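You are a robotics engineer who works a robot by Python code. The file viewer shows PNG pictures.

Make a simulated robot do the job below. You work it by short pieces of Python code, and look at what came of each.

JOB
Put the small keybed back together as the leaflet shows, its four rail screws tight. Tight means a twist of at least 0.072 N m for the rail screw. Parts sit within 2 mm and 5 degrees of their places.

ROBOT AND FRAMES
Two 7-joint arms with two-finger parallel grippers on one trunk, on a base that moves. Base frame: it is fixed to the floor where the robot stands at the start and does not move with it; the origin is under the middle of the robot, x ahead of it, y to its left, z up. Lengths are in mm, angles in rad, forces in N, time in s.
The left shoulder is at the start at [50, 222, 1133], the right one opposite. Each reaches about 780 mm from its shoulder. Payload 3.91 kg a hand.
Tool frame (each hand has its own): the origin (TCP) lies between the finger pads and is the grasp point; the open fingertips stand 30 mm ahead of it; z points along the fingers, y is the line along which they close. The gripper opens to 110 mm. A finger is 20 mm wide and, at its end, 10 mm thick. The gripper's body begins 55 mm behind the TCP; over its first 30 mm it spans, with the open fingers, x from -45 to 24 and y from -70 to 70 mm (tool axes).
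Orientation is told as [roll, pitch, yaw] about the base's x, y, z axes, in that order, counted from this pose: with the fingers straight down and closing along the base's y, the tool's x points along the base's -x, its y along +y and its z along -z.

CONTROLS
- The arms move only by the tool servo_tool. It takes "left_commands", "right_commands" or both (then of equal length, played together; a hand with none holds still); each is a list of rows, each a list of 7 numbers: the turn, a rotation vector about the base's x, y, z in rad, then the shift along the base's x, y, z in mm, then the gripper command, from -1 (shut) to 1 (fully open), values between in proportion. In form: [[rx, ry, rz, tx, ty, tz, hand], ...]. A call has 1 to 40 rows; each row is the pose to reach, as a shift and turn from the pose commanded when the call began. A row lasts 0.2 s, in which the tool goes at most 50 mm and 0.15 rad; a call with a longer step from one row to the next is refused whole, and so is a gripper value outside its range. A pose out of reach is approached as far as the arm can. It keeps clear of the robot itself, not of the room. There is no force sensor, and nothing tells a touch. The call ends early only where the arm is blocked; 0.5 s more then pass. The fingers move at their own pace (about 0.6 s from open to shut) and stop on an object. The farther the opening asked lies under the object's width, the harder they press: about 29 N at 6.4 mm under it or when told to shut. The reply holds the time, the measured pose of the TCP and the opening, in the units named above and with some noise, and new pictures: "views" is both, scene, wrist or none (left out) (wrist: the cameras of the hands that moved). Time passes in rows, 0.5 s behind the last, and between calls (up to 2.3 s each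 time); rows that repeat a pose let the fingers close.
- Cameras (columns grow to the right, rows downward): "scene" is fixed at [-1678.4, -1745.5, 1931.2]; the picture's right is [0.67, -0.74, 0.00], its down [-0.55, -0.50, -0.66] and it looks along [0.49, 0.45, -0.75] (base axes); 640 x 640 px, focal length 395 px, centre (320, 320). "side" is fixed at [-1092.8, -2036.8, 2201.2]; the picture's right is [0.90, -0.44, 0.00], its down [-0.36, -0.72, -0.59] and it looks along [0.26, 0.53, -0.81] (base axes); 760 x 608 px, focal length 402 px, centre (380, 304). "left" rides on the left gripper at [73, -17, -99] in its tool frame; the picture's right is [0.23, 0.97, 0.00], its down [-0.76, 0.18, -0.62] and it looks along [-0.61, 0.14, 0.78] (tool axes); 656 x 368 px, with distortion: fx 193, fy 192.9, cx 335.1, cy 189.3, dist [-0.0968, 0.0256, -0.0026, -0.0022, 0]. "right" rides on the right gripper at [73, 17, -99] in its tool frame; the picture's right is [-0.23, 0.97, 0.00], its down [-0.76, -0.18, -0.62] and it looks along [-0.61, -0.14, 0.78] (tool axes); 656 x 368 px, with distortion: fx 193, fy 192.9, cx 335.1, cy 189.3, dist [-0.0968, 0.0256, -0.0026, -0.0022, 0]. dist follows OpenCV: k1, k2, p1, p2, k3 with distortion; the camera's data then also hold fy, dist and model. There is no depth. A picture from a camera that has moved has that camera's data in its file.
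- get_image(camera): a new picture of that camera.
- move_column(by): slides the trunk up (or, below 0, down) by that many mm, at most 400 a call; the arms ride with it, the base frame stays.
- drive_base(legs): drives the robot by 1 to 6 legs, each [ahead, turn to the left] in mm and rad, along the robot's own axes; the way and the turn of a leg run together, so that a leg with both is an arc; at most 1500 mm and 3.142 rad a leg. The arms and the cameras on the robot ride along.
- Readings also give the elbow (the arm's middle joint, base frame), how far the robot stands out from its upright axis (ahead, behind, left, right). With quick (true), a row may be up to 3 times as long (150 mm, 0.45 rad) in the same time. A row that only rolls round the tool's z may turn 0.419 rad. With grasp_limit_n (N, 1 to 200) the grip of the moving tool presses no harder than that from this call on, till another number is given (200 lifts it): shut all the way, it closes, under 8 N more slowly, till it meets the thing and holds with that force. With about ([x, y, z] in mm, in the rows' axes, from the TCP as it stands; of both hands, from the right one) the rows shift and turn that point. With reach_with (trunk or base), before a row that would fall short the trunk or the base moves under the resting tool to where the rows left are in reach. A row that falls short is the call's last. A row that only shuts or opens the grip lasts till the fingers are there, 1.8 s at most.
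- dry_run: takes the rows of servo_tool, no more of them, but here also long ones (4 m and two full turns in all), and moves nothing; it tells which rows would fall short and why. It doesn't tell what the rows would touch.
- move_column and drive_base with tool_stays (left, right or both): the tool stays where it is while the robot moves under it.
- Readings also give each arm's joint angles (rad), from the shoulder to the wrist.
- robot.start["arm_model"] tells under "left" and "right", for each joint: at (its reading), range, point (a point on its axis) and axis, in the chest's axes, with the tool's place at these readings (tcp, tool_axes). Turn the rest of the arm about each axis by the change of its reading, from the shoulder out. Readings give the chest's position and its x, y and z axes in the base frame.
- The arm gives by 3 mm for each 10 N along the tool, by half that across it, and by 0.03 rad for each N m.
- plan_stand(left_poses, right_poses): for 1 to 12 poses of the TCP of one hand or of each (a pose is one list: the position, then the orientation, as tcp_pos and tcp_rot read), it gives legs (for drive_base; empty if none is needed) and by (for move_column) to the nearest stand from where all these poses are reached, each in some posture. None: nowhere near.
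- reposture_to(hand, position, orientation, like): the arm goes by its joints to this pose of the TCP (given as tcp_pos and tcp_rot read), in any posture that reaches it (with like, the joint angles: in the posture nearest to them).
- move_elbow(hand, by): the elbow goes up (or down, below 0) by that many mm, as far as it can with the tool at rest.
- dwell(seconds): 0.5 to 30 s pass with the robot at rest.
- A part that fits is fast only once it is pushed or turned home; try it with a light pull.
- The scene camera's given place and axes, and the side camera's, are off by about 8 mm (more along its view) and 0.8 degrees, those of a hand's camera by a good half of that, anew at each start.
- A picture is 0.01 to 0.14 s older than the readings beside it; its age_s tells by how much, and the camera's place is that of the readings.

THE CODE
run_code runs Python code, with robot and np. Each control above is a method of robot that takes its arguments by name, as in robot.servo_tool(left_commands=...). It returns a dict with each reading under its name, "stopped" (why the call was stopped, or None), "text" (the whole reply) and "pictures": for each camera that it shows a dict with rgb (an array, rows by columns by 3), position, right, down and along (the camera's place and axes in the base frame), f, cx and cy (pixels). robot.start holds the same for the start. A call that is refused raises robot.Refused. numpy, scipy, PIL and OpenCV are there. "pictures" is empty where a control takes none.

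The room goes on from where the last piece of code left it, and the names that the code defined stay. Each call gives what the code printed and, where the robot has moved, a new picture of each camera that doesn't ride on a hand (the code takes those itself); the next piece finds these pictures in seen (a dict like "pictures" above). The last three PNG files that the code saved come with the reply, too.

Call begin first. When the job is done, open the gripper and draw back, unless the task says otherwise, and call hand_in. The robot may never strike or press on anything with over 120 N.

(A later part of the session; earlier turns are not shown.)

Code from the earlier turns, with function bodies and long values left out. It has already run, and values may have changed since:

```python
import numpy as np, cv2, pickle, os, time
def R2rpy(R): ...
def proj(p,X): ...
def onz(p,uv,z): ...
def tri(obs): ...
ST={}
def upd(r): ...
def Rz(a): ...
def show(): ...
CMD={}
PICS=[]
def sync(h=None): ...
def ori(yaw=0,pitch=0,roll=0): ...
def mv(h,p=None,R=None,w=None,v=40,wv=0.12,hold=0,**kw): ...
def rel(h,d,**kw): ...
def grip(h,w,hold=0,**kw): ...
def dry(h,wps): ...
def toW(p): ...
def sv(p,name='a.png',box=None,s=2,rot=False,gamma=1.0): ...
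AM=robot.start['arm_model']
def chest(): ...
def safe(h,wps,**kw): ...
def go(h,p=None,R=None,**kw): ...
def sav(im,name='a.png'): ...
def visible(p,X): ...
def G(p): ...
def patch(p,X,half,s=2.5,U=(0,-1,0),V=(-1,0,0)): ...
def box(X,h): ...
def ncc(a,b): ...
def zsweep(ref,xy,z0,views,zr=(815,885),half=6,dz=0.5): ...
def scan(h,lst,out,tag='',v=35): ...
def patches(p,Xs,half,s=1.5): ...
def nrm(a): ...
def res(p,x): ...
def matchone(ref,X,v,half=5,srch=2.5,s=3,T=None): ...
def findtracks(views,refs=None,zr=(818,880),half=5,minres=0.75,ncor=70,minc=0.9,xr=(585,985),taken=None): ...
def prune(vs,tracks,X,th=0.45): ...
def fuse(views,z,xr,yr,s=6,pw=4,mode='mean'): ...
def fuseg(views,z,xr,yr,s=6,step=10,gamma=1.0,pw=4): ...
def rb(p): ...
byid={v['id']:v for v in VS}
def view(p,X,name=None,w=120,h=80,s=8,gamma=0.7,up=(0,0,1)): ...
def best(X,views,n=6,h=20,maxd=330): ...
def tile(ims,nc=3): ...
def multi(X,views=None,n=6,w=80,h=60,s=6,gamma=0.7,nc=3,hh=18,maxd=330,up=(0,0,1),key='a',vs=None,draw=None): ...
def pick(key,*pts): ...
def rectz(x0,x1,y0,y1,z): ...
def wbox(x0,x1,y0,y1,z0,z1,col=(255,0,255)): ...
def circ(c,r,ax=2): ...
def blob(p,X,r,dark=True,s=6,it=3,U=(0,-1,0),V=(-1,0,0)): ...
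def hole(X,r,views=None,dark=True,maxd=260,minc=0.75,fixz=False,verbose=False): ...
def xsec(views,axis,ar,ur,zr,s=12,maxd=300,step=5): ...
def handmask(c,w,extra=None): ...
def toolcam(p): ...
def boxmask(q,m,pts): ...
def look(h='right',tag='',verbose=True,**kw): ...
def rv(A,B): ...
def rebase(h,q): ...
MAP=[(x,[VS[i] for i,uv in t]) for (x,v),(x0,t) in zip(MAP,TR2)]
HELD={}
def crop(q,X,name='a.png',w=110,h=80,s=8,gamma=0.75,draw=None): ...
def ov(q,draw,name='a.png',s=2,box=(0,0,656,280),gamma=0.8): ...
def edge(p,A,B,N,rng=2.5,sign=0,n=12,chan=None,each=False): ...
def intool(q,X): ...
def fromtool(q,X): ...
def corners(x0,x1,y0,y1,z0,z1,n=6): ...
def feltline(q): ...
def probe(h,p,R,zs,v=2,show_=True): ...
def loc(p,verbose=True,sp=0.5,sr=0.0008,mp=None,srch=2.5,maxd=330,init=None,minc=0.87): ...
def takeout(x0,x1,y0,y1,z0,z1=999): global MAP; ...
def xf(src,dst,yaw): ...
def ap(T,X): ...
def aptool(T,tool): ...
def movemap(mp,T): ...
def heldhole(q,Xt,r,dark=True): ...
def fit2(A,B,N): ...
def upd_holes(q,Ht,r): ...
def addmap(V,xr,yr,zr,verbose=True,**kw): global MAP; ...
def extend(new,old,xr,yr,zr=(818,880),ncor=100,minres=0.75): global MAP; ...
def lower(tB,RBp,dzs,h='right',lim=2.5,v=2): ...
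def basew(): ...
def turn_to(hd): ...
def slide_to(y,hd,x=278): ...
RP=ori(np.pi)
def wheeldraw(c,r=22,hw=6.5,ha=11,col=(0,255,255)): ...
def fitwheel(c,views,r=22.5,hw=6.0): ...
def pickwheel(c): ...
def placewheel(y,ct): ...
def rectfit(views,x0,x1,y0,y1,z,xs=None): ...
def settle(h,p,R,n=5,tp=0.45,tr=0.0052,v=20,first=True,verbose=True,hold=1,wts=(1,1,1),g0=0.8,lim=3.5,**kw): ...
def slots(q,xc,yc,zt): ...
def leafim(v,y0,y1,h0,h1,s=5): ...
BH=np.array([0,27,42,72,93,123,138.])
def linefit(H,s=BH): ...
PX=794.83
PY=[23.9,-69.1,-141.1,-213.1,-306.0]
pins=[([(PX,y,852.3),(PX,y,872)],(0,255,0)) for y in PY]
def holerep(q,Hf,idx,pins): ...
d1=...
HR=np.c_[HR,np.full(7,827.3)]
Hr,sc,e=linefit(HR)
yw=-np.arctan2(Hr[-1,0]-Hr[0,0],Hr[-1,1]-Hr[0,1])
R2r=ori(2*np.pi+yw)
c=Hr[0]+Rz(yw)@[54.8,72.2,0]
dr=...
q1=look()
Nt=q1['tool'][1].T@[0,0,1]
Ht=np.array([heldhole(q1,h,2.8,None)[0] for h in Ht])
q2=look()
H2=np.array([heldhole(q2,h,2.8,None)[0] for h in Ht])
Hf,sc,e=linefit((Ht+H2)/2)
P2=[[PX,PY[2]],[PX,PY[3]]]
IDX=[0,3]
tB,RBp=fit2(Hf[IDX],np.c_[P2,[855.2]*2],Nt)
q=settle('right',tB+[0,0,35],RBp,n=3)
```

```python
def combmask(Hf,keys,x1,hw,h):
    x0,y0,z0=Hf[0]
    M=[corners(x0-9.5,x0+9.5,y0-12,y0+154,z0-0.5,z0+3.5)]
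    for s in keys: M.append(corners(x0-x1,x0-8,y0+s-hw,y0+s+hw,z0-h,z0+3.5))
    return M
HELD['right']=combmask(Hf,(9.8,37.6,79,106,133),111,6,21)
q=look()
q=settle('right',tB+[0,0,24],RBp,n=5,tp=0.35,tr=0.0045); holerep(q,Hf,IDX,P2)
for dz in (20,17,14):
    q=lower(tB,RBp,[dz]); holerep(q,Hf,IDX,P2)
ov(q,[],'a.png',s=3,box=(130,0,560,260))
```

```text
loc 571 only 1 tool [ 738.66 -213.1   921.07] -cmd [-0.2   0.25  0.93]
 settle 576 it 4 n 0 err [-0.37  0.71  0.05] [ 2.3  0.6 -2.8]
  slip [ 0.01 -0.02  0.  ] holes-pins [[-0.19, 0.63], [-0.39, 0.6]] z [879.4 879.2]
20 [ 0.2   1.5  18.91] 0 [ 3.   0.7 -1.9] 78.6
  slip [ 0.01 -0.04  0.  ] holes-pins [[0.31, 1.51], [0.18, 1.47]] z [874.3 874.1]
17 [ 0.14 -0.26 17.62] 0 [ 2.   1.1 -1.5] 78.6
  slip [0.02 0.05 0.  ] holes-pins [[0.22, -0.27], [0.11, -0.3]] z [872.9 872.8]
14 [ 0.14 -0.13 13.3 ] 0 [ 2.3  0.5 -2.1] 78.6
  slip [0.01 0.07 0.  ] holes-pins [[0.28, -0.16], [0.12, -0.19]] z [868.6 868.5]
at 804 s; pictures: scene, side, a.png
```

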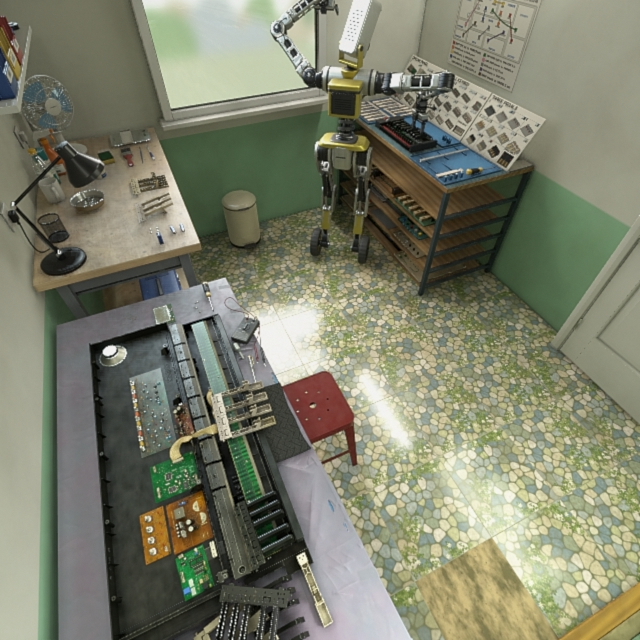

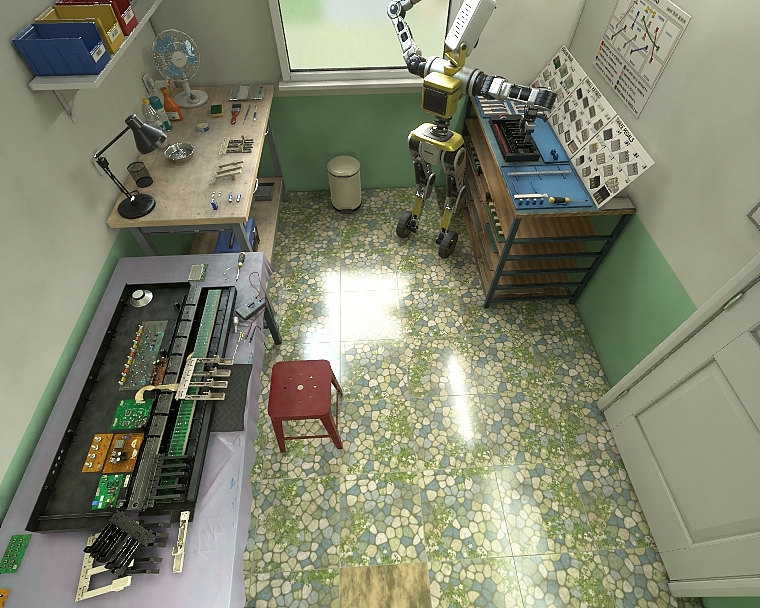

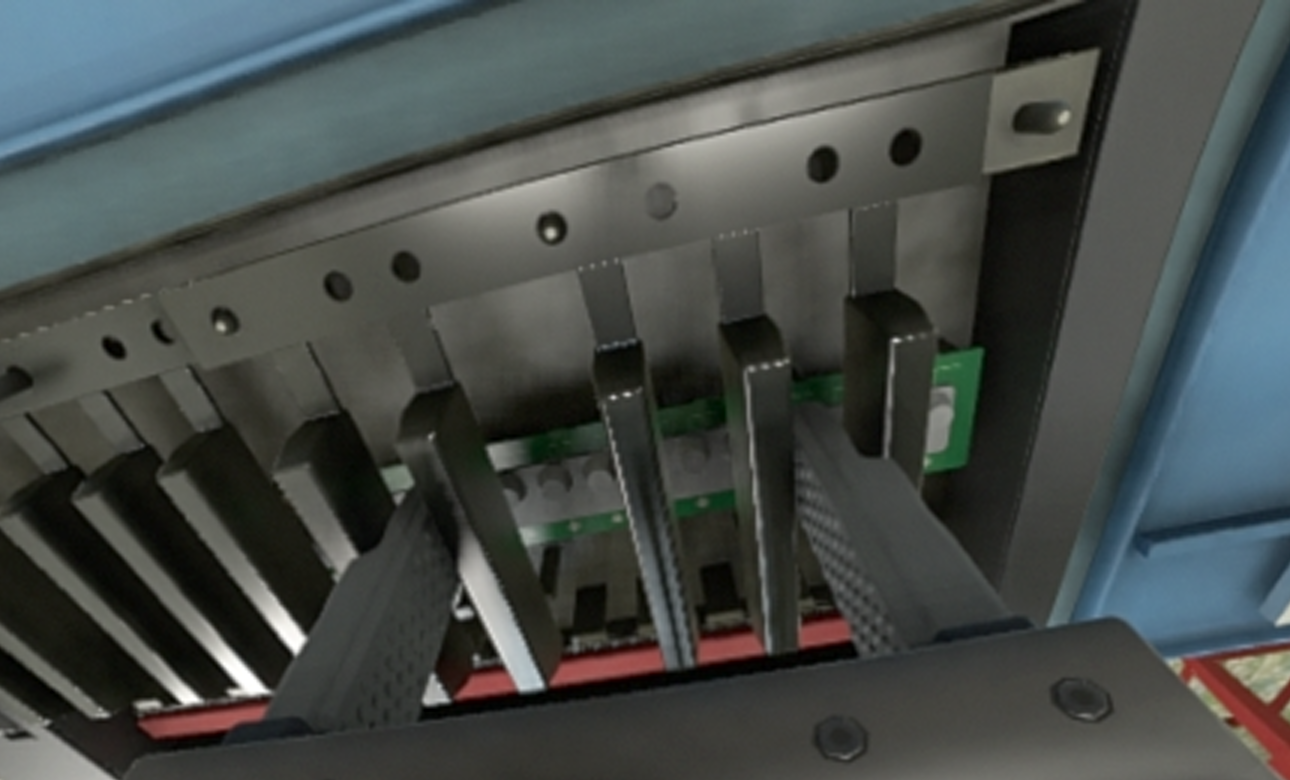

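```python
for dz in (11,8,5,3,1,0,-1):
    q=lower(tB,RBp,[dz]); holerep(q,Hf,IDX,P2)
ov(q,[],'a.png',s=3,box=(130,0,560,260))
```

```text
11 [ 0.17  0.19 11.56] 0 [ 1.9  1.  -1.8] 78.6
  slip [-0.01  0.02  0.  ] holes-pins [[0.27, 0.17], [0.14, 0.13]] z [866.8 866.7]
8 [-0.68 -0.52  7.6 ] 0 [ 2.4  0.6 -2.3] 78.6
  slip [-0.    0.02  0.  ] holes-pins [[-0.53, -0.56], [-0.69, -0.59]] z [862.9 862.8]
5 [-0.34  0.82  5.86] 0 [ 2.7  0.7 -1.6] 78.6
  slip [ 0.01 -0.03  0.  ] holes-pins [[-0.25, 0.83], [-0.36, 0.79]] z [861.2 861. ]
3 [-0.23 -0.02  2.12] 0 [ 2.4 -0.2 -0.8] 78.6
  slip [ 0.07 -0.01  0.  ] holes-pins [[-0.17, 0.03], [-0.23, -0.01]] z [857.5 857.3]
1 [-0.4   0.35  2.  ] 0 [ 2.5  0.6 -2. ] 78.6
  slip [-0.06 -0.11  0.  ] holes-pins [[-0.27, 0.33], [-0.42, 0.3]] z [857.3 857.2]
0 [-0.71  0.54 -0.22] 0 [ 1.   0.3 -2.5] 78.7
  slip [-0.14 -0.15  0.  ] holes-pins [[-0.53, 0.45], [-0.72, 0.41]] z [855. 855.]
-1 [-0.69  0.49 -0.27] 0 [ 0.9  0.3 -2.5] 78.6
  slip [-0.12 -0.16  0.  ] holes-pins [[-0.52, 0.4], [-0.7, 0.36]] z [855.  854.9]
at 809 s; pictures: scene, side, a.png
```

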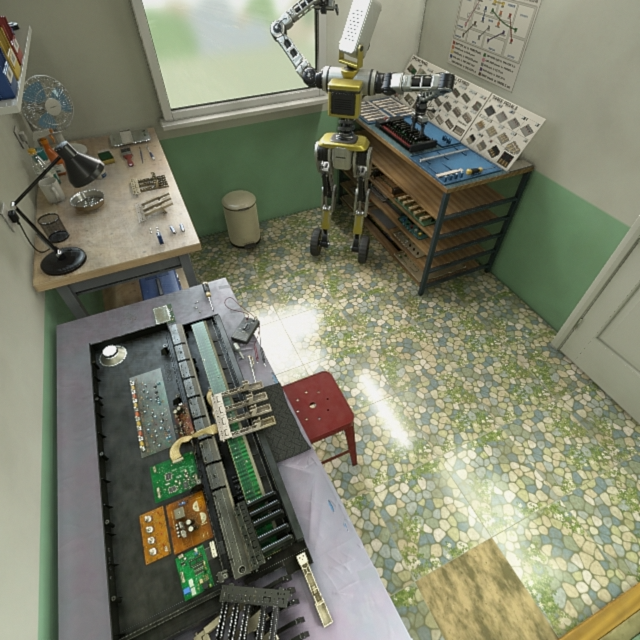

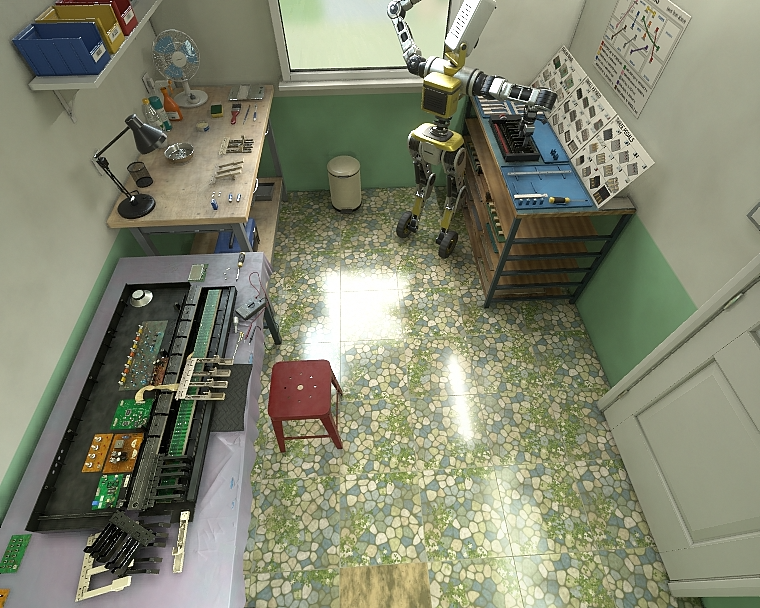

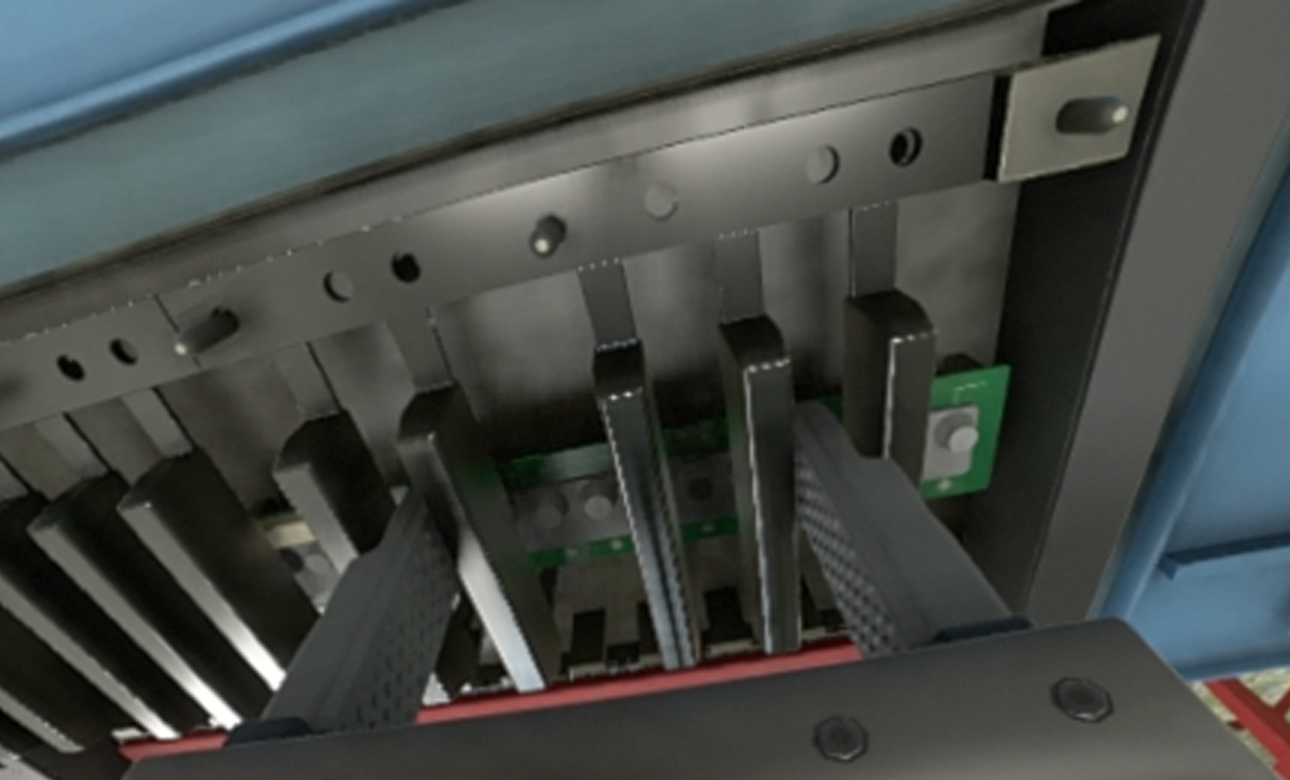

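```python
mv('right',tB,RBp,v=2)
grip('right',86.5,hold=2); HELD['right']=None
mv('right',tB+[0,0,30],RBp,v=8); mv('right',tB+[0,0,50],RBp,v=20,hold=1)
takeout(675,806,-295,36,0); print(len(MAP))
grip('right',108)
NV=[]
scan('right',[([745,-260,935],RP),([735,-200,955],RP),([745,-140,935],RP),([735,-80,955],RP),([745,-20,935],RP),([700,0,935],RP),([690,-100,935],RP),([700,-200,935],RP),([770,-150,945],RP)],NV,'keys')
NV=[loc(PICS[v['id']]) for v in NV]
```

```text
222
loc 587 n 4 / 9 d [-0.02 -0.15  0.23] sd [0.22 0.32 0.33] tool [ 745.06 -260.42  935.86] -cmd [ 0.06 -0.42  0.86] [-1.8 -2.2 -0.1]
loc 588 n 6 / 7 d [-0.42 -0.18  0.06] sd [0.14 0.14 0.21] tool [ 734.62 -199.74  953.41] -cmd [-0.38  0.26 -1.59] [-3.9 -2.3 -0.8]
loc 589 n 5 / 6 d [-0.37  0.4   0.77] sd [0.2  0.16 0.22] tool [ 743.58 -139.74  933.05] -cmd [-1.42  0.26 -1.95] [-4.6 -2.6 -1.6]
loc 590 n 12 / 17 d [-0.23  0.03  0.25] sd [0.14 0.15 0.13] tool [733.86 -79.41 954.48] -cmd [-1.14  0.59 -0.52] [-2.4 -3.1 -1. ]
loc 591 n 28 / 34 d [ 0.11  0.17 -0.49] sd [0.13 0.13 0.14] tool [743.47 -20.63 933.36] -cmd [-1.53 -0.63 -1.64] [-4.8 -2.3 -1.7]
loc 592 n 36 / 38 d [-0.79 -0.29 -0.17] sd [0.08 0.11 0.06] tool [700.61  -1.18 935.23] -cmd [ 0.61 -1.18  0.23] [-3.  -3.4  0.3]
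loc 593 n 12 / 15 d [ 0.72 -0.4  -0.21] sd [0.12 0.11 0.15] tool [ 692.14 -101.61  935.28] -cmd [ 2.14 -1.61  0.28] [-2.3 -3.4  0.4]
loc 594 n 6 / 7 d [ 0.22  0.19 -0.02] sd [0.23 0.15 0.35] tool [ 701.9  -200.35  936.09] -cmd [ 1.9  -0.35  1.09] [-2.4 -2.8 -1.1]
loc 595 n 5 / 5 d [ 0.53  0.58 -0.32] sd [0.13 0.21 0.18] tool [ 771.73 -151.57  945.21] -cmd [ 1.73 -1.57  0.21] [-2.4 -1.8 -1.2]
at 822 s; pictures: scene, side
```

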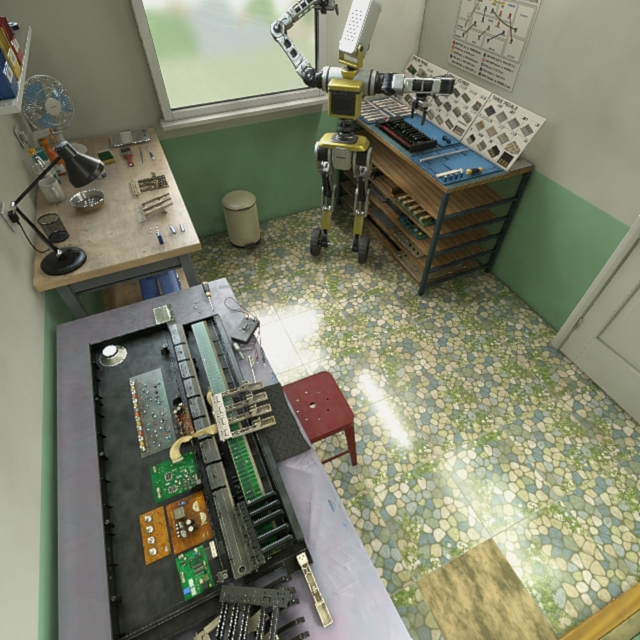

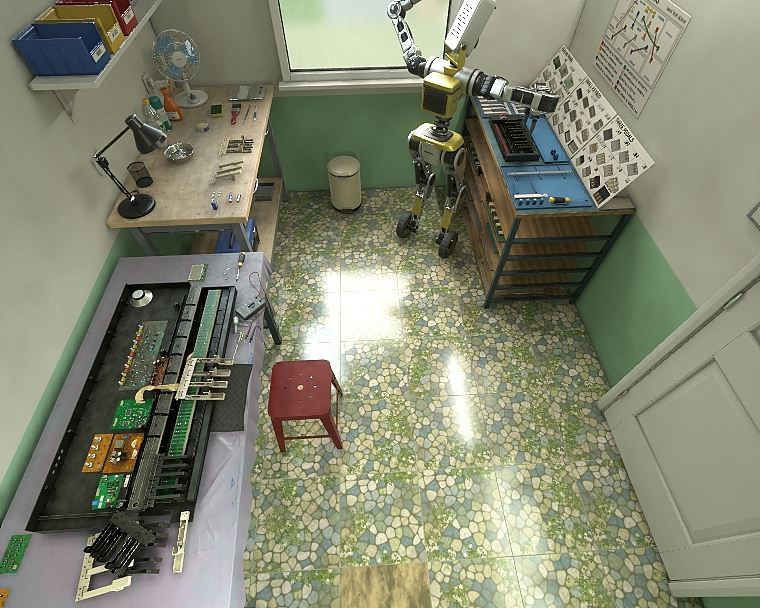

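```python
def bright(q,X,r=2.5,s=5,U=(0,-1,0),V=(-1,0,0)):
    P=patch(q,X,r,s,U,V); P=cv2.GaussianBlur(P,(0,0),s*0.3); j,i=np.unravel_index(P.argmax(),P.shape); n=P.shape[0]//2
    w=np.clip(P-(P.max()+np.median(P))/2,0,None); yy,xx=np.mgrid[:P.shape[0],:P.shape[1]]; w=w*(np.hypot(yy-j,xx-i)<1.4*s)
    a=((w*xx).sum()/w.sum()-n)/s; b=((w*yy).sum()/w.sum()-n)/s
    Y=np.asarray(X,float)+a*np.asarray(U)+b*np.asarray(V); return proj(q,Y),P.max()-np.median(P),Y
NV2=extend(NV,[byid[556],byid[538]][:1],(590,990),(-480,140))
TIP=[]
for y in PY:
    X=np.array([PX,y,872.])
    for it in range(3):
        obs=[]
        for v in NV2:
            if visible(v,box(X,3)) and np.linalg.norm(v['position']-X)<260:
                uv,c_,Y=bright(v,X)
                if c_>25: obs.append((v,uv))
        X,e=tri(obs)
    print(X.round(2),len(obs),np.abs(e).max()); TIP.append(X)
sav(fuseg(NV2,855.2,(600,830),(-350,110),s=3.2,step=20,gamma=0.6),'a.png')
for y0 in (PY[0],PY[2]):
    print([np.round(hole([PX,y0-s,855.2],2.8,NV2,dark=None)[0],1).tolist() for s in (27,42,123,138)])
```

```text
obs 227 rms px 0.08965350528943174 pose dev [0.524 0.166 0.548 0.421 0.35  0.439]
tracks 86 60 added 33 [15 32 24 31 18 21 14 20 25]
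[794.6   23.82 871.89] 6 0.3
[794.58 -69.16 872.12] 6 0.4
[ 794.56 -141.11  872.3 ] 7 0.5
[ 794.53 -213.09  872.1 ] 5 0.2
[ 794.49 -306.36  871.76] 4 0.3
[[794.9, -3.8, 856.2], [795.3, -19.1, 856.0], [795.2, -99.8, 856.2], [795.4, -115.0, 854.7]]
[[794.8, -168.8, 855.9], [794.6, -183.7, 856.3], [794.9, -265.2, 853.7], [795.1, -279.7, 856.1]]
at 822 s; pictures: a.png
```

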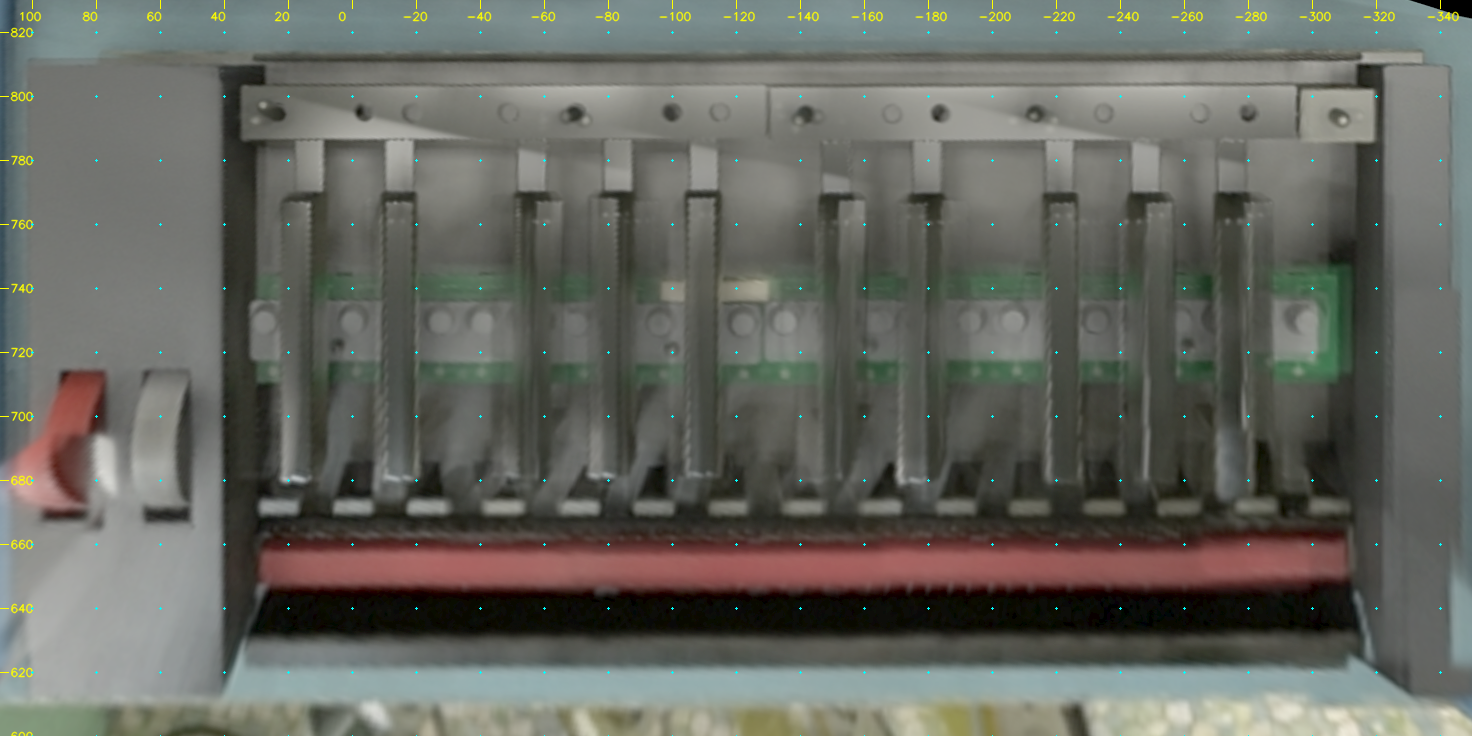

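```python
go('right',[740,-150,990],RP)
turn_to(1.57); show(); print(basew())
c0,CA=chest(); shL=c0+CA@[50,222,0]
p,R=CMD['left']; 
for a in (0.4,0.6,0.8):
    wps=[(shL+Rz(b)@(p-shL),Rz(b)@R) for b in np.linspace(0,a,8)[1:]]
    print(a,wps[-1][0].round(),dry('left',wps)[:300])
print(AM['left']['range'],AM['right']['range'])
for nm,uv in (('bin',(345,208)),('bin top',(344,165))):
    s_=toW(seen['side']); print(nm,onz(s_,uv,0 if nm=='bin' else 400).round())
```

```text
left W pos [  52.5  307.2 1426.4] rpy [ 0.001  0.999 -1.587] w 109.8 q [2.662, 0.857, -1.724, 1.724, -1.524, 1.478, 0.86] elb [-156.   22. 1375.]
right W pos [652.4 136.2 988.5] rpy [ 0.001  0.001 -2.483] w 108.3 q [0.941, 1.73, -1.035, 2.309, -1.562, 1.447, 1.503] elb [ 793. -113. 1216.]
t 825.4 base [202.6, -235.3, 1.149] chestW [ 275.6 -135.2 1189.1] out [471.0, 293.0, 500.0, 584.0] trunk [-431.0, 51.0]
(np.float64(275.58438318320844), np.float64(-135.21308274545976), np.float64(1.5557262061460122))
0.4 [ -99.  276. 1426.] every row is in reach
0.6 [-167.  238. 1426.] every row is in reach
0.8 [-226.  188. 1426.] every row is in reach
[[-1.15192, 2.96706], [-0.40143, 2.56563], [-2.56563, 2.56563], [0.03491, 2.51327], [-2.86234, 2.86234], [-2.00713, 2.00713], [-3.00197, 3.00197]] [[-1.15192, 2.96706], [-0.40143, 2.56563], [-2.56563, 2.56563], [0.03491, 2.51327], [-2.86234, 2.86234], [-2.00713, 2.00713], [-3.00197, 3.00197]]
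bin [-354.  294.    0.]
bin top [-334.  302.  400.]
at 825 s; pictures: scene, side
```

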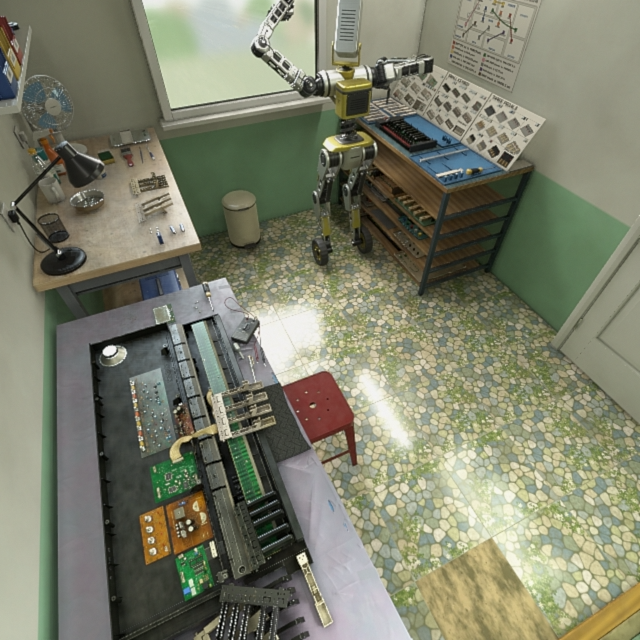

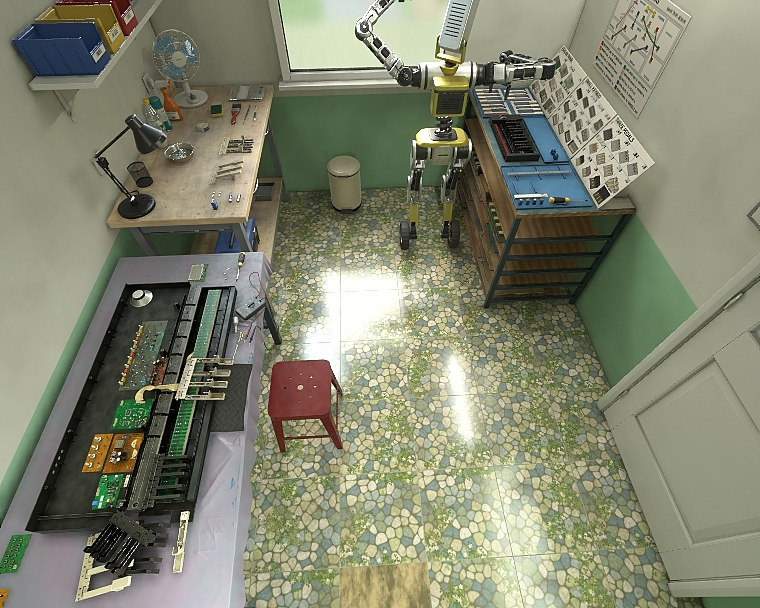

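```python
wps=[(shL+Rz(b)@(p-shL),Rz(b)@R) for b in np.linspace(0,0.7,8)[1:]]
safe('left',wps,v=35); show()
upd(robot.drive_base(legs=[[125,0]])); sync(); show(); print(basew())
for t,yw in (([700,225,930],np.pi),([700,380,930],np.pi),([890,380,930],np.pi),([890,400,860],np.pi),([880,230,860],1.99*np.pi),([740,-213,890],np.pi),([700,-213,890],np.pi)):
    wps=[(t,ori(yw))] if yw<4 else [(t,ori(1.5*np.pi)),(t,ori(yw))]
    print(t,dry('right',wps)[:250])
```

```text
left W pos [-198.2  212.9 1426.4] rpy [ 0.009  0.999 -0.883] w 109.8 q [2.793, 1.225, -1.712, 1.724, -1.965, 1.977, 0.773] elb [-218.  -39. 1301.]
right W pos [652.2 136.4 988.6] rpy [ 0.001  0.001 -2.483] w 108.3 q [0.942, 1.73, -1.033, 2.309, -1.56, 1.449, 1.503] elb [ 793. -113. 1216.]
t 828.7 base [202.6, -235.3, 1.149] chestW [ 275.2 -136.4 1188.8] out [408.0, 293.0, 557.0, 583.0] trunk [-431.0, 51.0]
left W pos [-195.6  337.5 1427.9] rpy [ 0.006  0.999 -0.885] w 109.8 q [2.793, 1.223, -1.712, 1.724, -1.963, 1.979, 0.775] elb [-216.   88. 1297.]
right W pos [656.2 258.6 989.7] rpy [ 0.001  0.001 -2.485] w 108.3 q [0.942, 1.73, -1.033, 2.309, -1.56, 1.449, 1.503] elb [ 796.   10. 1215.]
t 830.2 base [251.0, -122.8, 1.153] chestW [ 277.6  -13.4 1189.1] out [409.0, 293.0, 557.0, 583.0] trunk [-431.0, 52.0]
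(np.float64(277.63825682905025), np.float64(-13.388366028994865), np.float64(1.55442665717676))
[700, 225, 930] every row is in reach
[700, 380, 930] every row is in reach
[890, 380, 930] every row is in reach
[890, 400, 860] every row is in reach
[880, 230, 860] every row is in reach
[740, -213, 890] right hand would fall short: row 1 (row 1: joint 4 at its end (1 is at the shoulder); short by 391.0 mm and 0.524 rad; another posture of the arm reaches the last pose; with reach_with the robot looks for a place from which the rows are in reach)
[700, -213, 890] right hand would fall short: row 1 (row 1: joint 4 at its end (1 is at the shoulder); short by 400.0 mm and 0.541 rad; another posture of the arm reaches the last pose; with reach_with the robot looks for a place from which the rows are in reach)
at 830 s; pictures: scene, side
```

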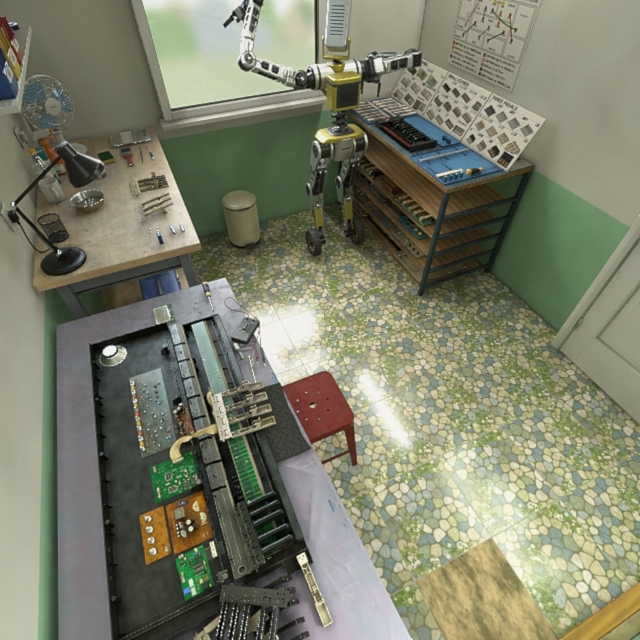

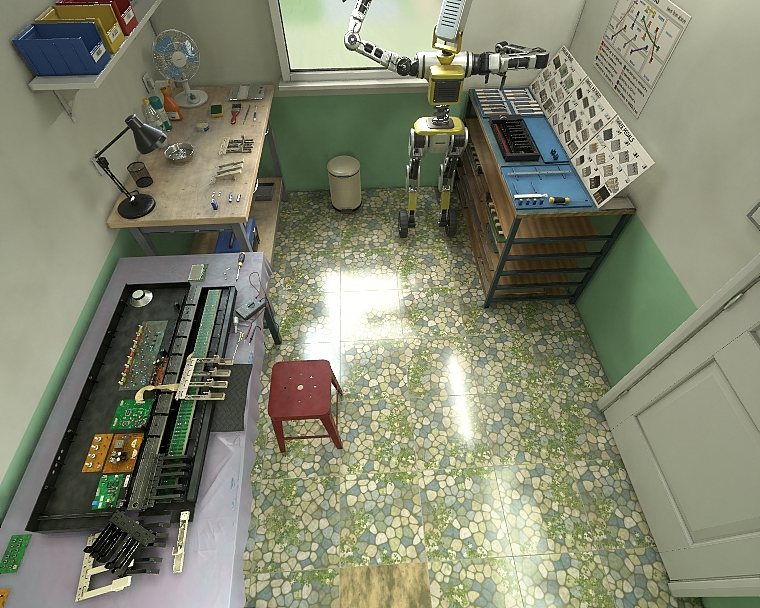

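```python
LT=[]
scan('right',[([700,240,960],RP),([700,130,945],RP),([760,120,935],RP),([745,225,930],RP),([740,330,930],RP),([670,340,930],RP),([665,230,925],RP)],LT,'ltray')
show()
sv(LT[4],'a.png',s=2,gamma=0.9)
scan('right',[([820,340,940],RP),([900,340,930],RP),([900,230,935],RP),([830,220,930],RP),([850,130,945],RP)],LT,'ltray')
show()
sv(LT[8],'b.png',s=2,gamma=0.9)
LT=[loc(PICS[v['id']]) for v in LT]
```

```text
left W pos [-195.6  337.7 1428.2] rpy [ 0.006  0.999 -0.885] w 109.8 q [2.796, 1.213, -1.71, 1.707, -1.963, 1.979, 0.768] elb [-215.   91. 1299.]
right W pos [664.1 229.9 924.7] rpy [0.    0.    3.139] w 108.3 q [0.789, 1.805, -1.183, 2.34, -1.719, 1.185, 2.155] elb [ 792.   -2. 1226.]
t 839.2 base [251.2, -122.3, 1.153] chestW [ 277.5  -13.4 1183.9] out [408.0, 293.0, 556.0, 580.0] trunk [-431.0, 52.0]
left W pos [-195.7  337.5 1428. ] rpy [ 0.006  0.999 -0.885] w 109.8 q [2.794, 1.215, -1.71, 1.71, -1.963, 1.979, 0.768] elb [-215.   91. 1299.]
right W pos [849.  128.9 943.2] rpy [0.    0.    3.139] w 108.3 q [0.803, 2.208, -1.454, 1.932, -1.297, 0.944, 1.218] elb [ 748.  -85. 1297.]
t 845.8 base [251.2, -122.3, 1.153] chestW [ 277.5  -13.7 1184.4] out [408.0, 293.0, 556.0, 670.0] trunk [-426.0, 56.0]
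loc 596 n 25 / 30 d [ 0.18  0.95 -0.28] sd [0.11 0.12 0.17] tool [698.94 240.47 959.43] -cmd [-1.06  0.47 -0.57] [-2.6  1.7 -4.9]
loc 597 n 41 / 50 d [ 0.1  -0.2   0.22] sd [0.09 0.09 0.07] tool [700.01 130.   944.41] -cmd [ 0.01 -0.   -0.59] [-0.8 -0.4 -0.9]
loc 598 n 49 / 56 d [-0.15 -1.02  0.12] sd [0.09 0.09 0.11] tool [758.8  119.11 933.41] -cmd [-1.2  -0.89 -1.59] [-2.5  3.9 -0.9]
loc 599 n 41 / 47 d [-0.03 -0.42  0.36] sd [0.08 0.08 0.1 ] tool [743.09 223.83 927.67] -cmd [-1.91 -1.17 -2.33] [-2.2  0.2 -2. ]
loc 600 n 20 / 28 d [-0.26  0.08 -0.18] sd [0.1  0.1  0.19] tool [737.08 330.09 930.29] -cmd [-2.92  0.09  0.29] [-1.6  0.6 -2.1]
loc 601 n 5 / 5 d [-0.05 -0.69  0.4 ] sd [0.23 0.29 0.36] tool [667.87 339.64 928.86] -cmd [-2.13 -0.36 -1.14] [-0.8 -1.6 -3. ]
loc 602 n 9 / 12 d [-0.15 -0.05 -0.43] sd [0.11 0.12 0.2 ] tool [663.25 230.12 924.63] -cmd [-1.75  0.12 -0.37] [-0.2  1.1 -1.8]
loc 603 n 10 / 15 d [ 0.46  0.21 -0.4 ] sd [0.19 0.23 0.28] tool [817.88 339.55 937.57] -cmd [-2.12 -0.45 -2.43] [-1.4  1.5 -2.1]
loc 604 only 2 tool [896.92 341.61 928.22] -cmd [-3.08  1.61 -1.78]
loc 605 n 25 / 31 d [-0.1 -0.4 -0.5] sd [0.11 0.1  0.14] tool [897.47 229.19 932.58] -cmd [-2.53 -0.81 -2.42] [-0.7  0.4 -2.8]
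loc 606 n 36 / 43 d [ 0.81  0.31 -0.12] sd [0.12 0.1  0.17] tool [828.56 219.14 928.32] -cmd [-1.44 -0.86 -1.68] [-1.1 -2.  -3.6]
loc 607 n 34 / 37 d [0.64 0.53 0.29] sd [0.13 0.11 0.17] tool [849.04 129.83 943.67] -cmd [-0.96 -0.17 -1.33] [-0.4  0.1 -2. ]
at 846 s; pictures: scene, side, a.png, b.png
```

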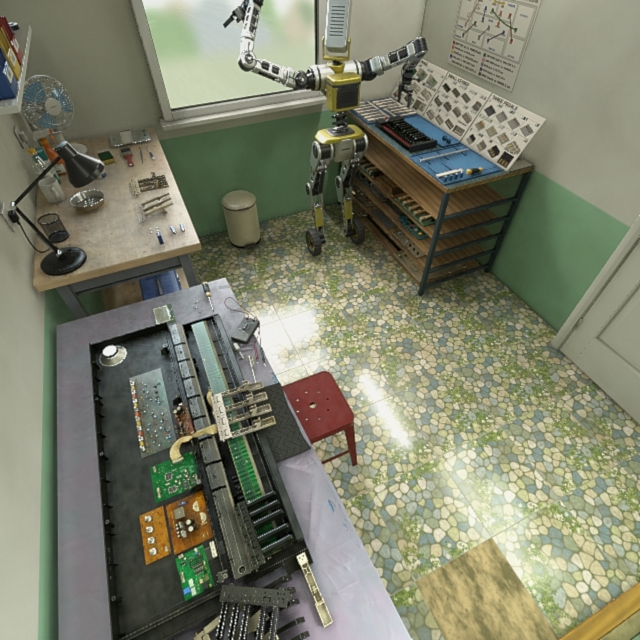

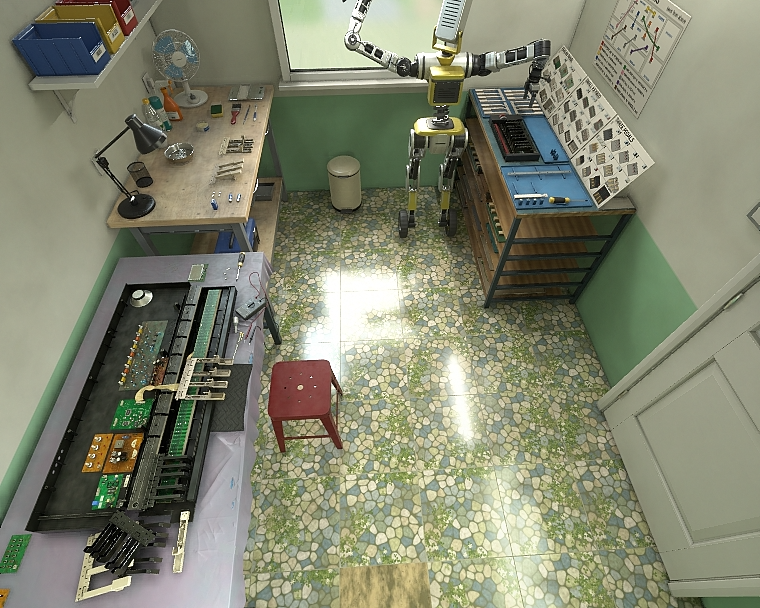

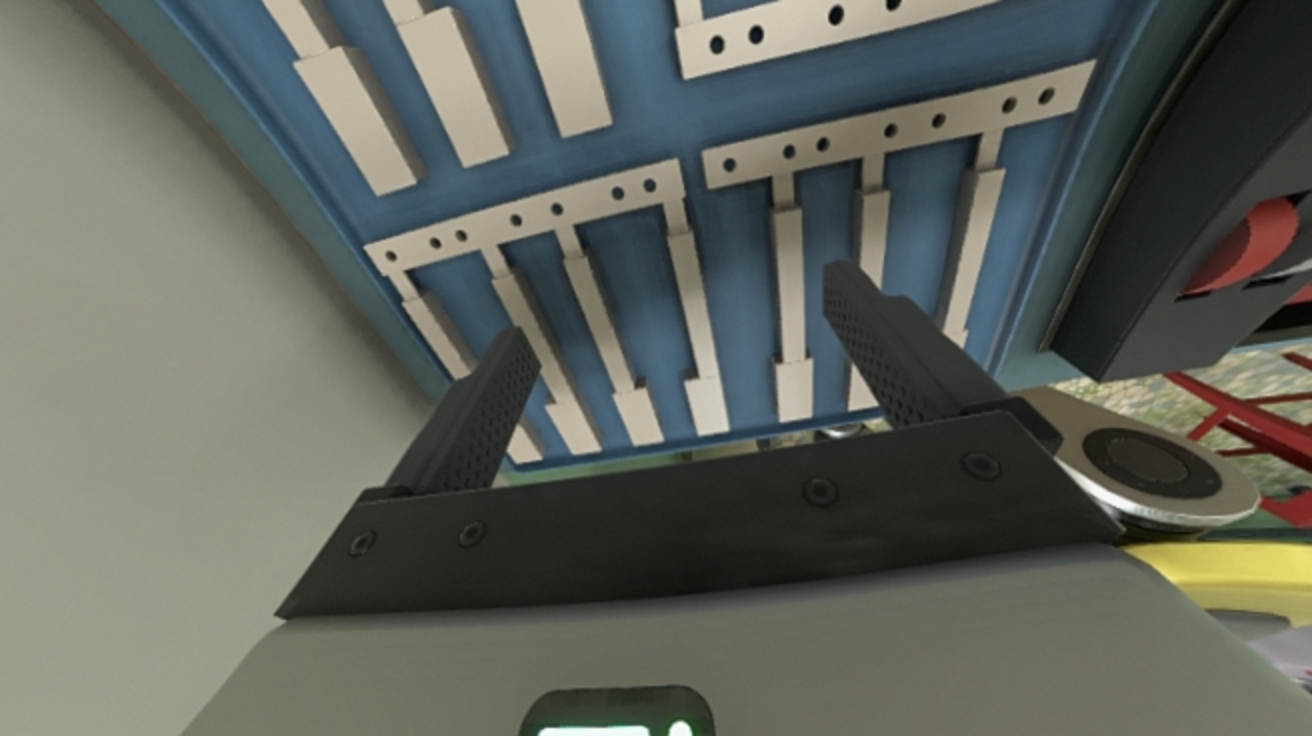

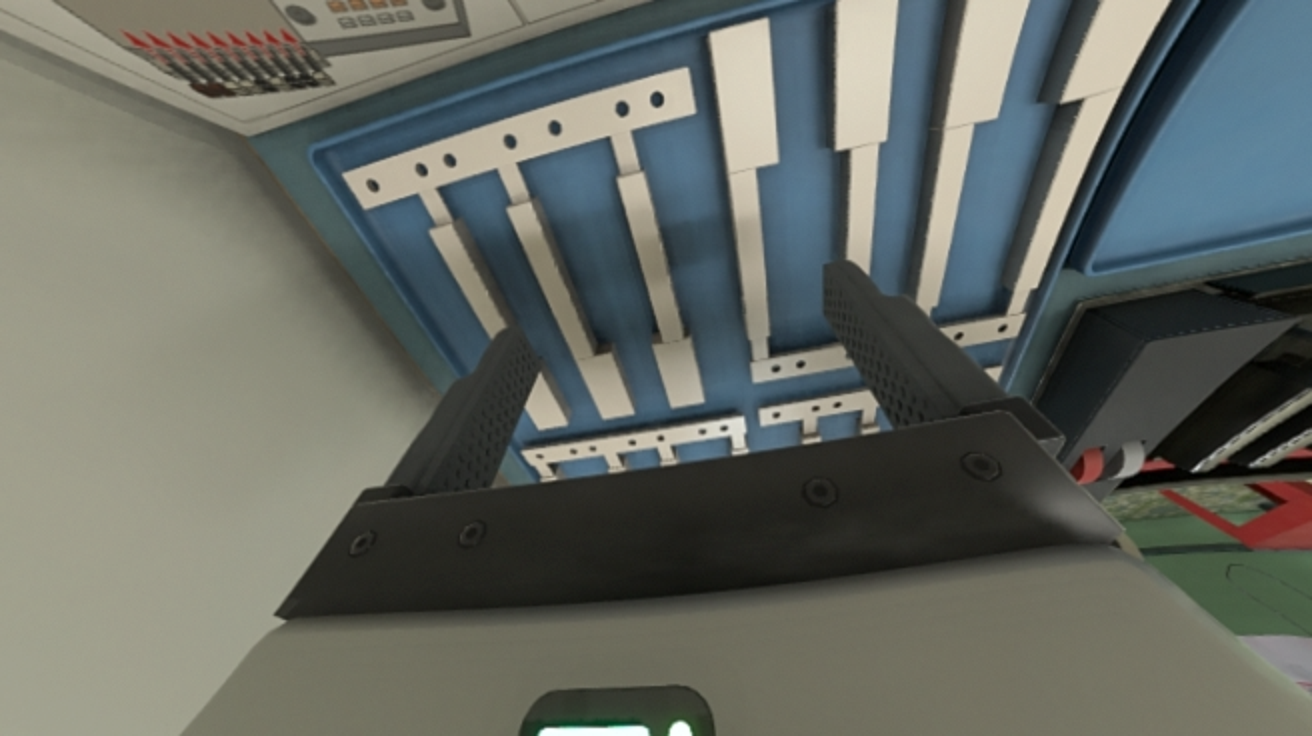

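```python
LT2=extend(LT,NV2[3:6],(590,990),(100,520))
sav(fuseg(LT2,836,(585,1000),(120,540),s=2.6,step=20,gamma=0.9),'a.png')
```

```text
obs 531 rms px 0.0832572889814009 pose dev [0.411 0.378 0.316 0.365 0.436 0.342]
tracks 131 113 added 54 [51 39 55 78 52 18 27 34 19 28 59 42]
at 846 s; pictures: a.png
```

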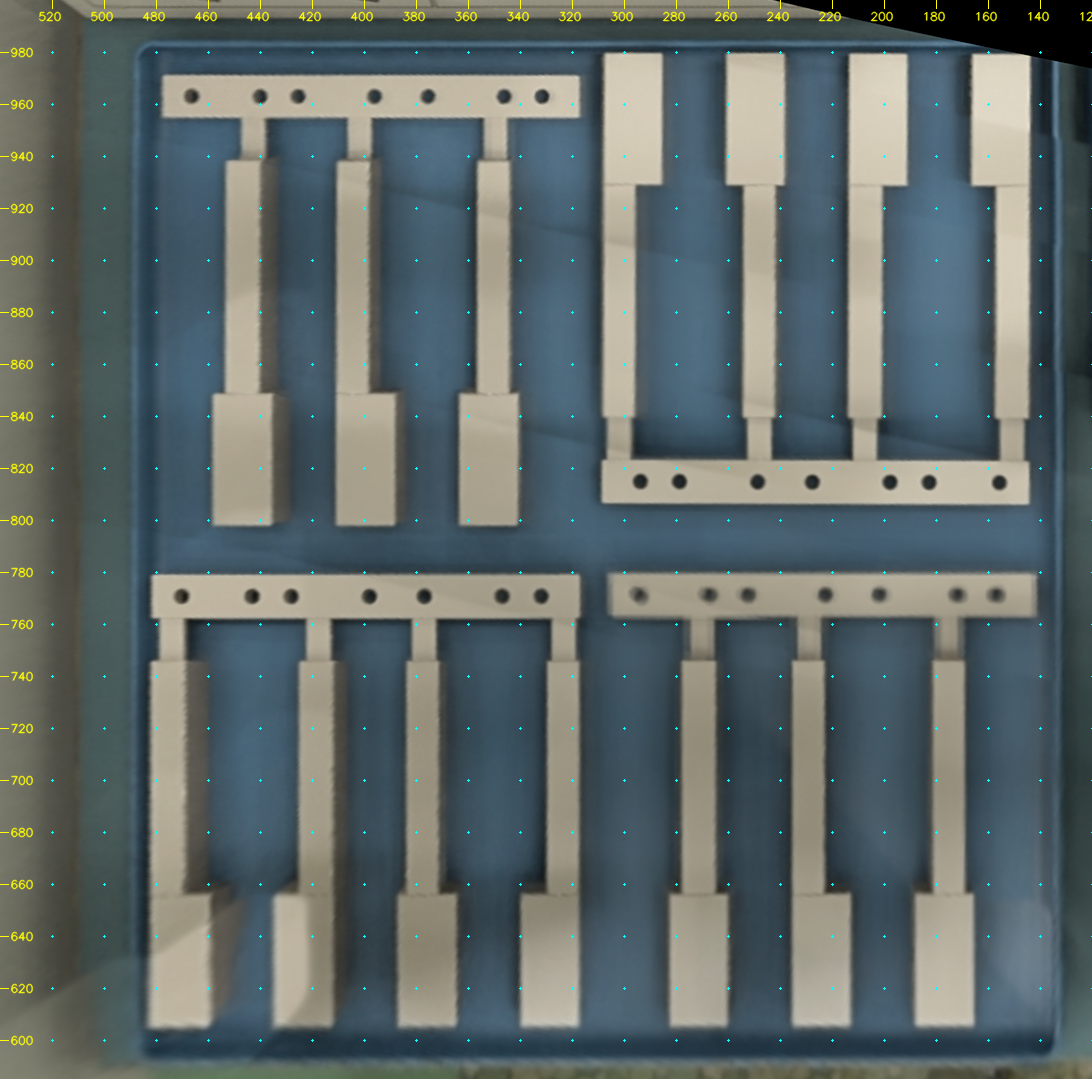

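```python
WC={}
for nm,x,y0,sg,z in (('3F',771.3,295,-1,831),('4F',770.8,470.3,-1,835),('3B',963.5,468.5,-1,831),('4B',814.7,155.7,1,835)):
    H=[]
    for s in BH:
        r=hole([x,y0+sg*s,z],2.8,LT2,minc=0.6); H.append(r[0])
    H=np.array(H); Hl,sc,e=linefit(H); WC[nm]=Hl; print(nm,H.round(1).tolist(),round(sc,4),round(e,2))
    print('   fit',Hl[0].round(2),Hl[-1].round(2))
sav(xsec(LT2,0,(675,735),(150,300),(818,845),s=9,step=10),'a.png')
sav(xsec(LT2,0,(850,920),(135,315),(818,845),s=8,step=10),'b.png')
sav(xsec(LT2,0,(850,920),(440,530),(812,850),s=12,step=10),'c.png')
```

```text
3F [[770.9, 295.0, 831.7], [770.8, 268.0, 831.6], [770.8, 253.0, 831.8], [770.9, 222.9, 831.9], [770.9, 201.9, 831.9], [770.9, 171.9, 831.8], [770.9, 156.9, 831.8]] 1.0014 0.14
   fit [770.82 295.04 831.71] [770.93 156.85 831.86]
4F [[770.8, 470.5, 835.8], [770.8, 443.4, 835.8], [770.8, 428.3, 835.9], [770.8, 398.2, 835.7], [770.8, 377.0, 836.0], [770.8, 347.2, 835.8], [770.8, 332.1, 835.9]] 1.0029 0.19
   fit [770.8  470.42 835.81] [770.82 332.02 835.9 ]
Traceback (most recent call last):
  File "code119", line 5, in <module>
    r=hole([x,y0+sg*s,z],2.8,LT2,minc=0.6); H.append(r[0])
                                                     ~^^^
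TypeError: 'NoneType' object is not subscriptable
at 846 s; pictures: none, as the robot has not moved
```

```python
def combholes(P0,P1,views,z):
    H=[];S=[]
    for s in BH:
        g=np.r_[np.array(P0)+(np.array(P1)-P0)*s/138,z]
        r=hole(g,2.8,views,minc=0.55,maxd=300)
        if r is not None: H.append(r[0]);S.append(s)
    H=np.array(H);S=np.array(S); A=np.c_[np.ones(len(S)),S]; c=np.linalg.lstsq(A,H,rcond=None)[0]
    print(H.round(1).tolist(),np.linalg.norm(c[1]).round(4),np.abs(A@c-H).max().round(2))
    return np.c_[np.ones(7),BH]@c
g0=onz(LT2[8],proj(LT2[8],[963.3,466.6,836]),831.8); g1=onz(LT2[8],proj(LT2[8],[963.3,331.8,836]),831.8); print(g0,g1)
WC['3B']=combholes(g0[:2],g1[:2],LT2,831.8)
WC['4B']=combholes([814.6,155.8],[815,293.9],LT2,835.8)
for k in WC: print(k,WC[k][0].round(2),WC[k][-1].round(2))
sav(xsec(LT2,0,(675,735),(150,300),(818,845),s=9,step=10),'a.png')
sav(xsec(LT2,0,(850,920),(135,315),(818,845),s=8,step=10),'b.png')
sav(xsec(LT2,0,(850,920),(440,530),(812,850),s=12,step=10),'c.png')
```

```text
[963.216 469.777 831.8  ] [963.216 331.928 831.8  ]
[[963.0, 427.3, 832.8], [963.0, 397.4, 832.8], [963.0, 376.4, 832.8], [963.0, 346.7, 832.4], [963.0, 331.9, 832.3]] 0.994 0.18
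[[814.5, 155.7, 835.8], [814.7, 182.8, 835.9], [814.7, 197.8, 835.8], [814.8, 227.8, 835.9], [814.8, 248.8, 835.9], [815.0, 278.9, 835.8], [815.0, 293.9, 835.8]] 1.0011 0.09
3F [770.82 295.04 831.71] [770.93 156.85 831.86]
4F [770.8  470.42 835.81] [770.82 332.02 835.9 ]
3B [963.04 468.97 833.1 ] [962.97 331.8  832.38]
4B [814.57 155.73 835.84] [815.01 293.88 835.85]
views [596, 597, 598, 599, 600, 601, 602, 603, 606] [-0.    0.49  0.55  0.08 -0.44 -0.48  0.05 -0.46  0.11]
views [598, 603, 604, 605, 606, 607] [ 0.55 -0.46 -0.49  0.06  0.11  0.49]
views [603, 604] [0.68 0.69]
at 846 s; pictures: a.png, b.png, c.png
```

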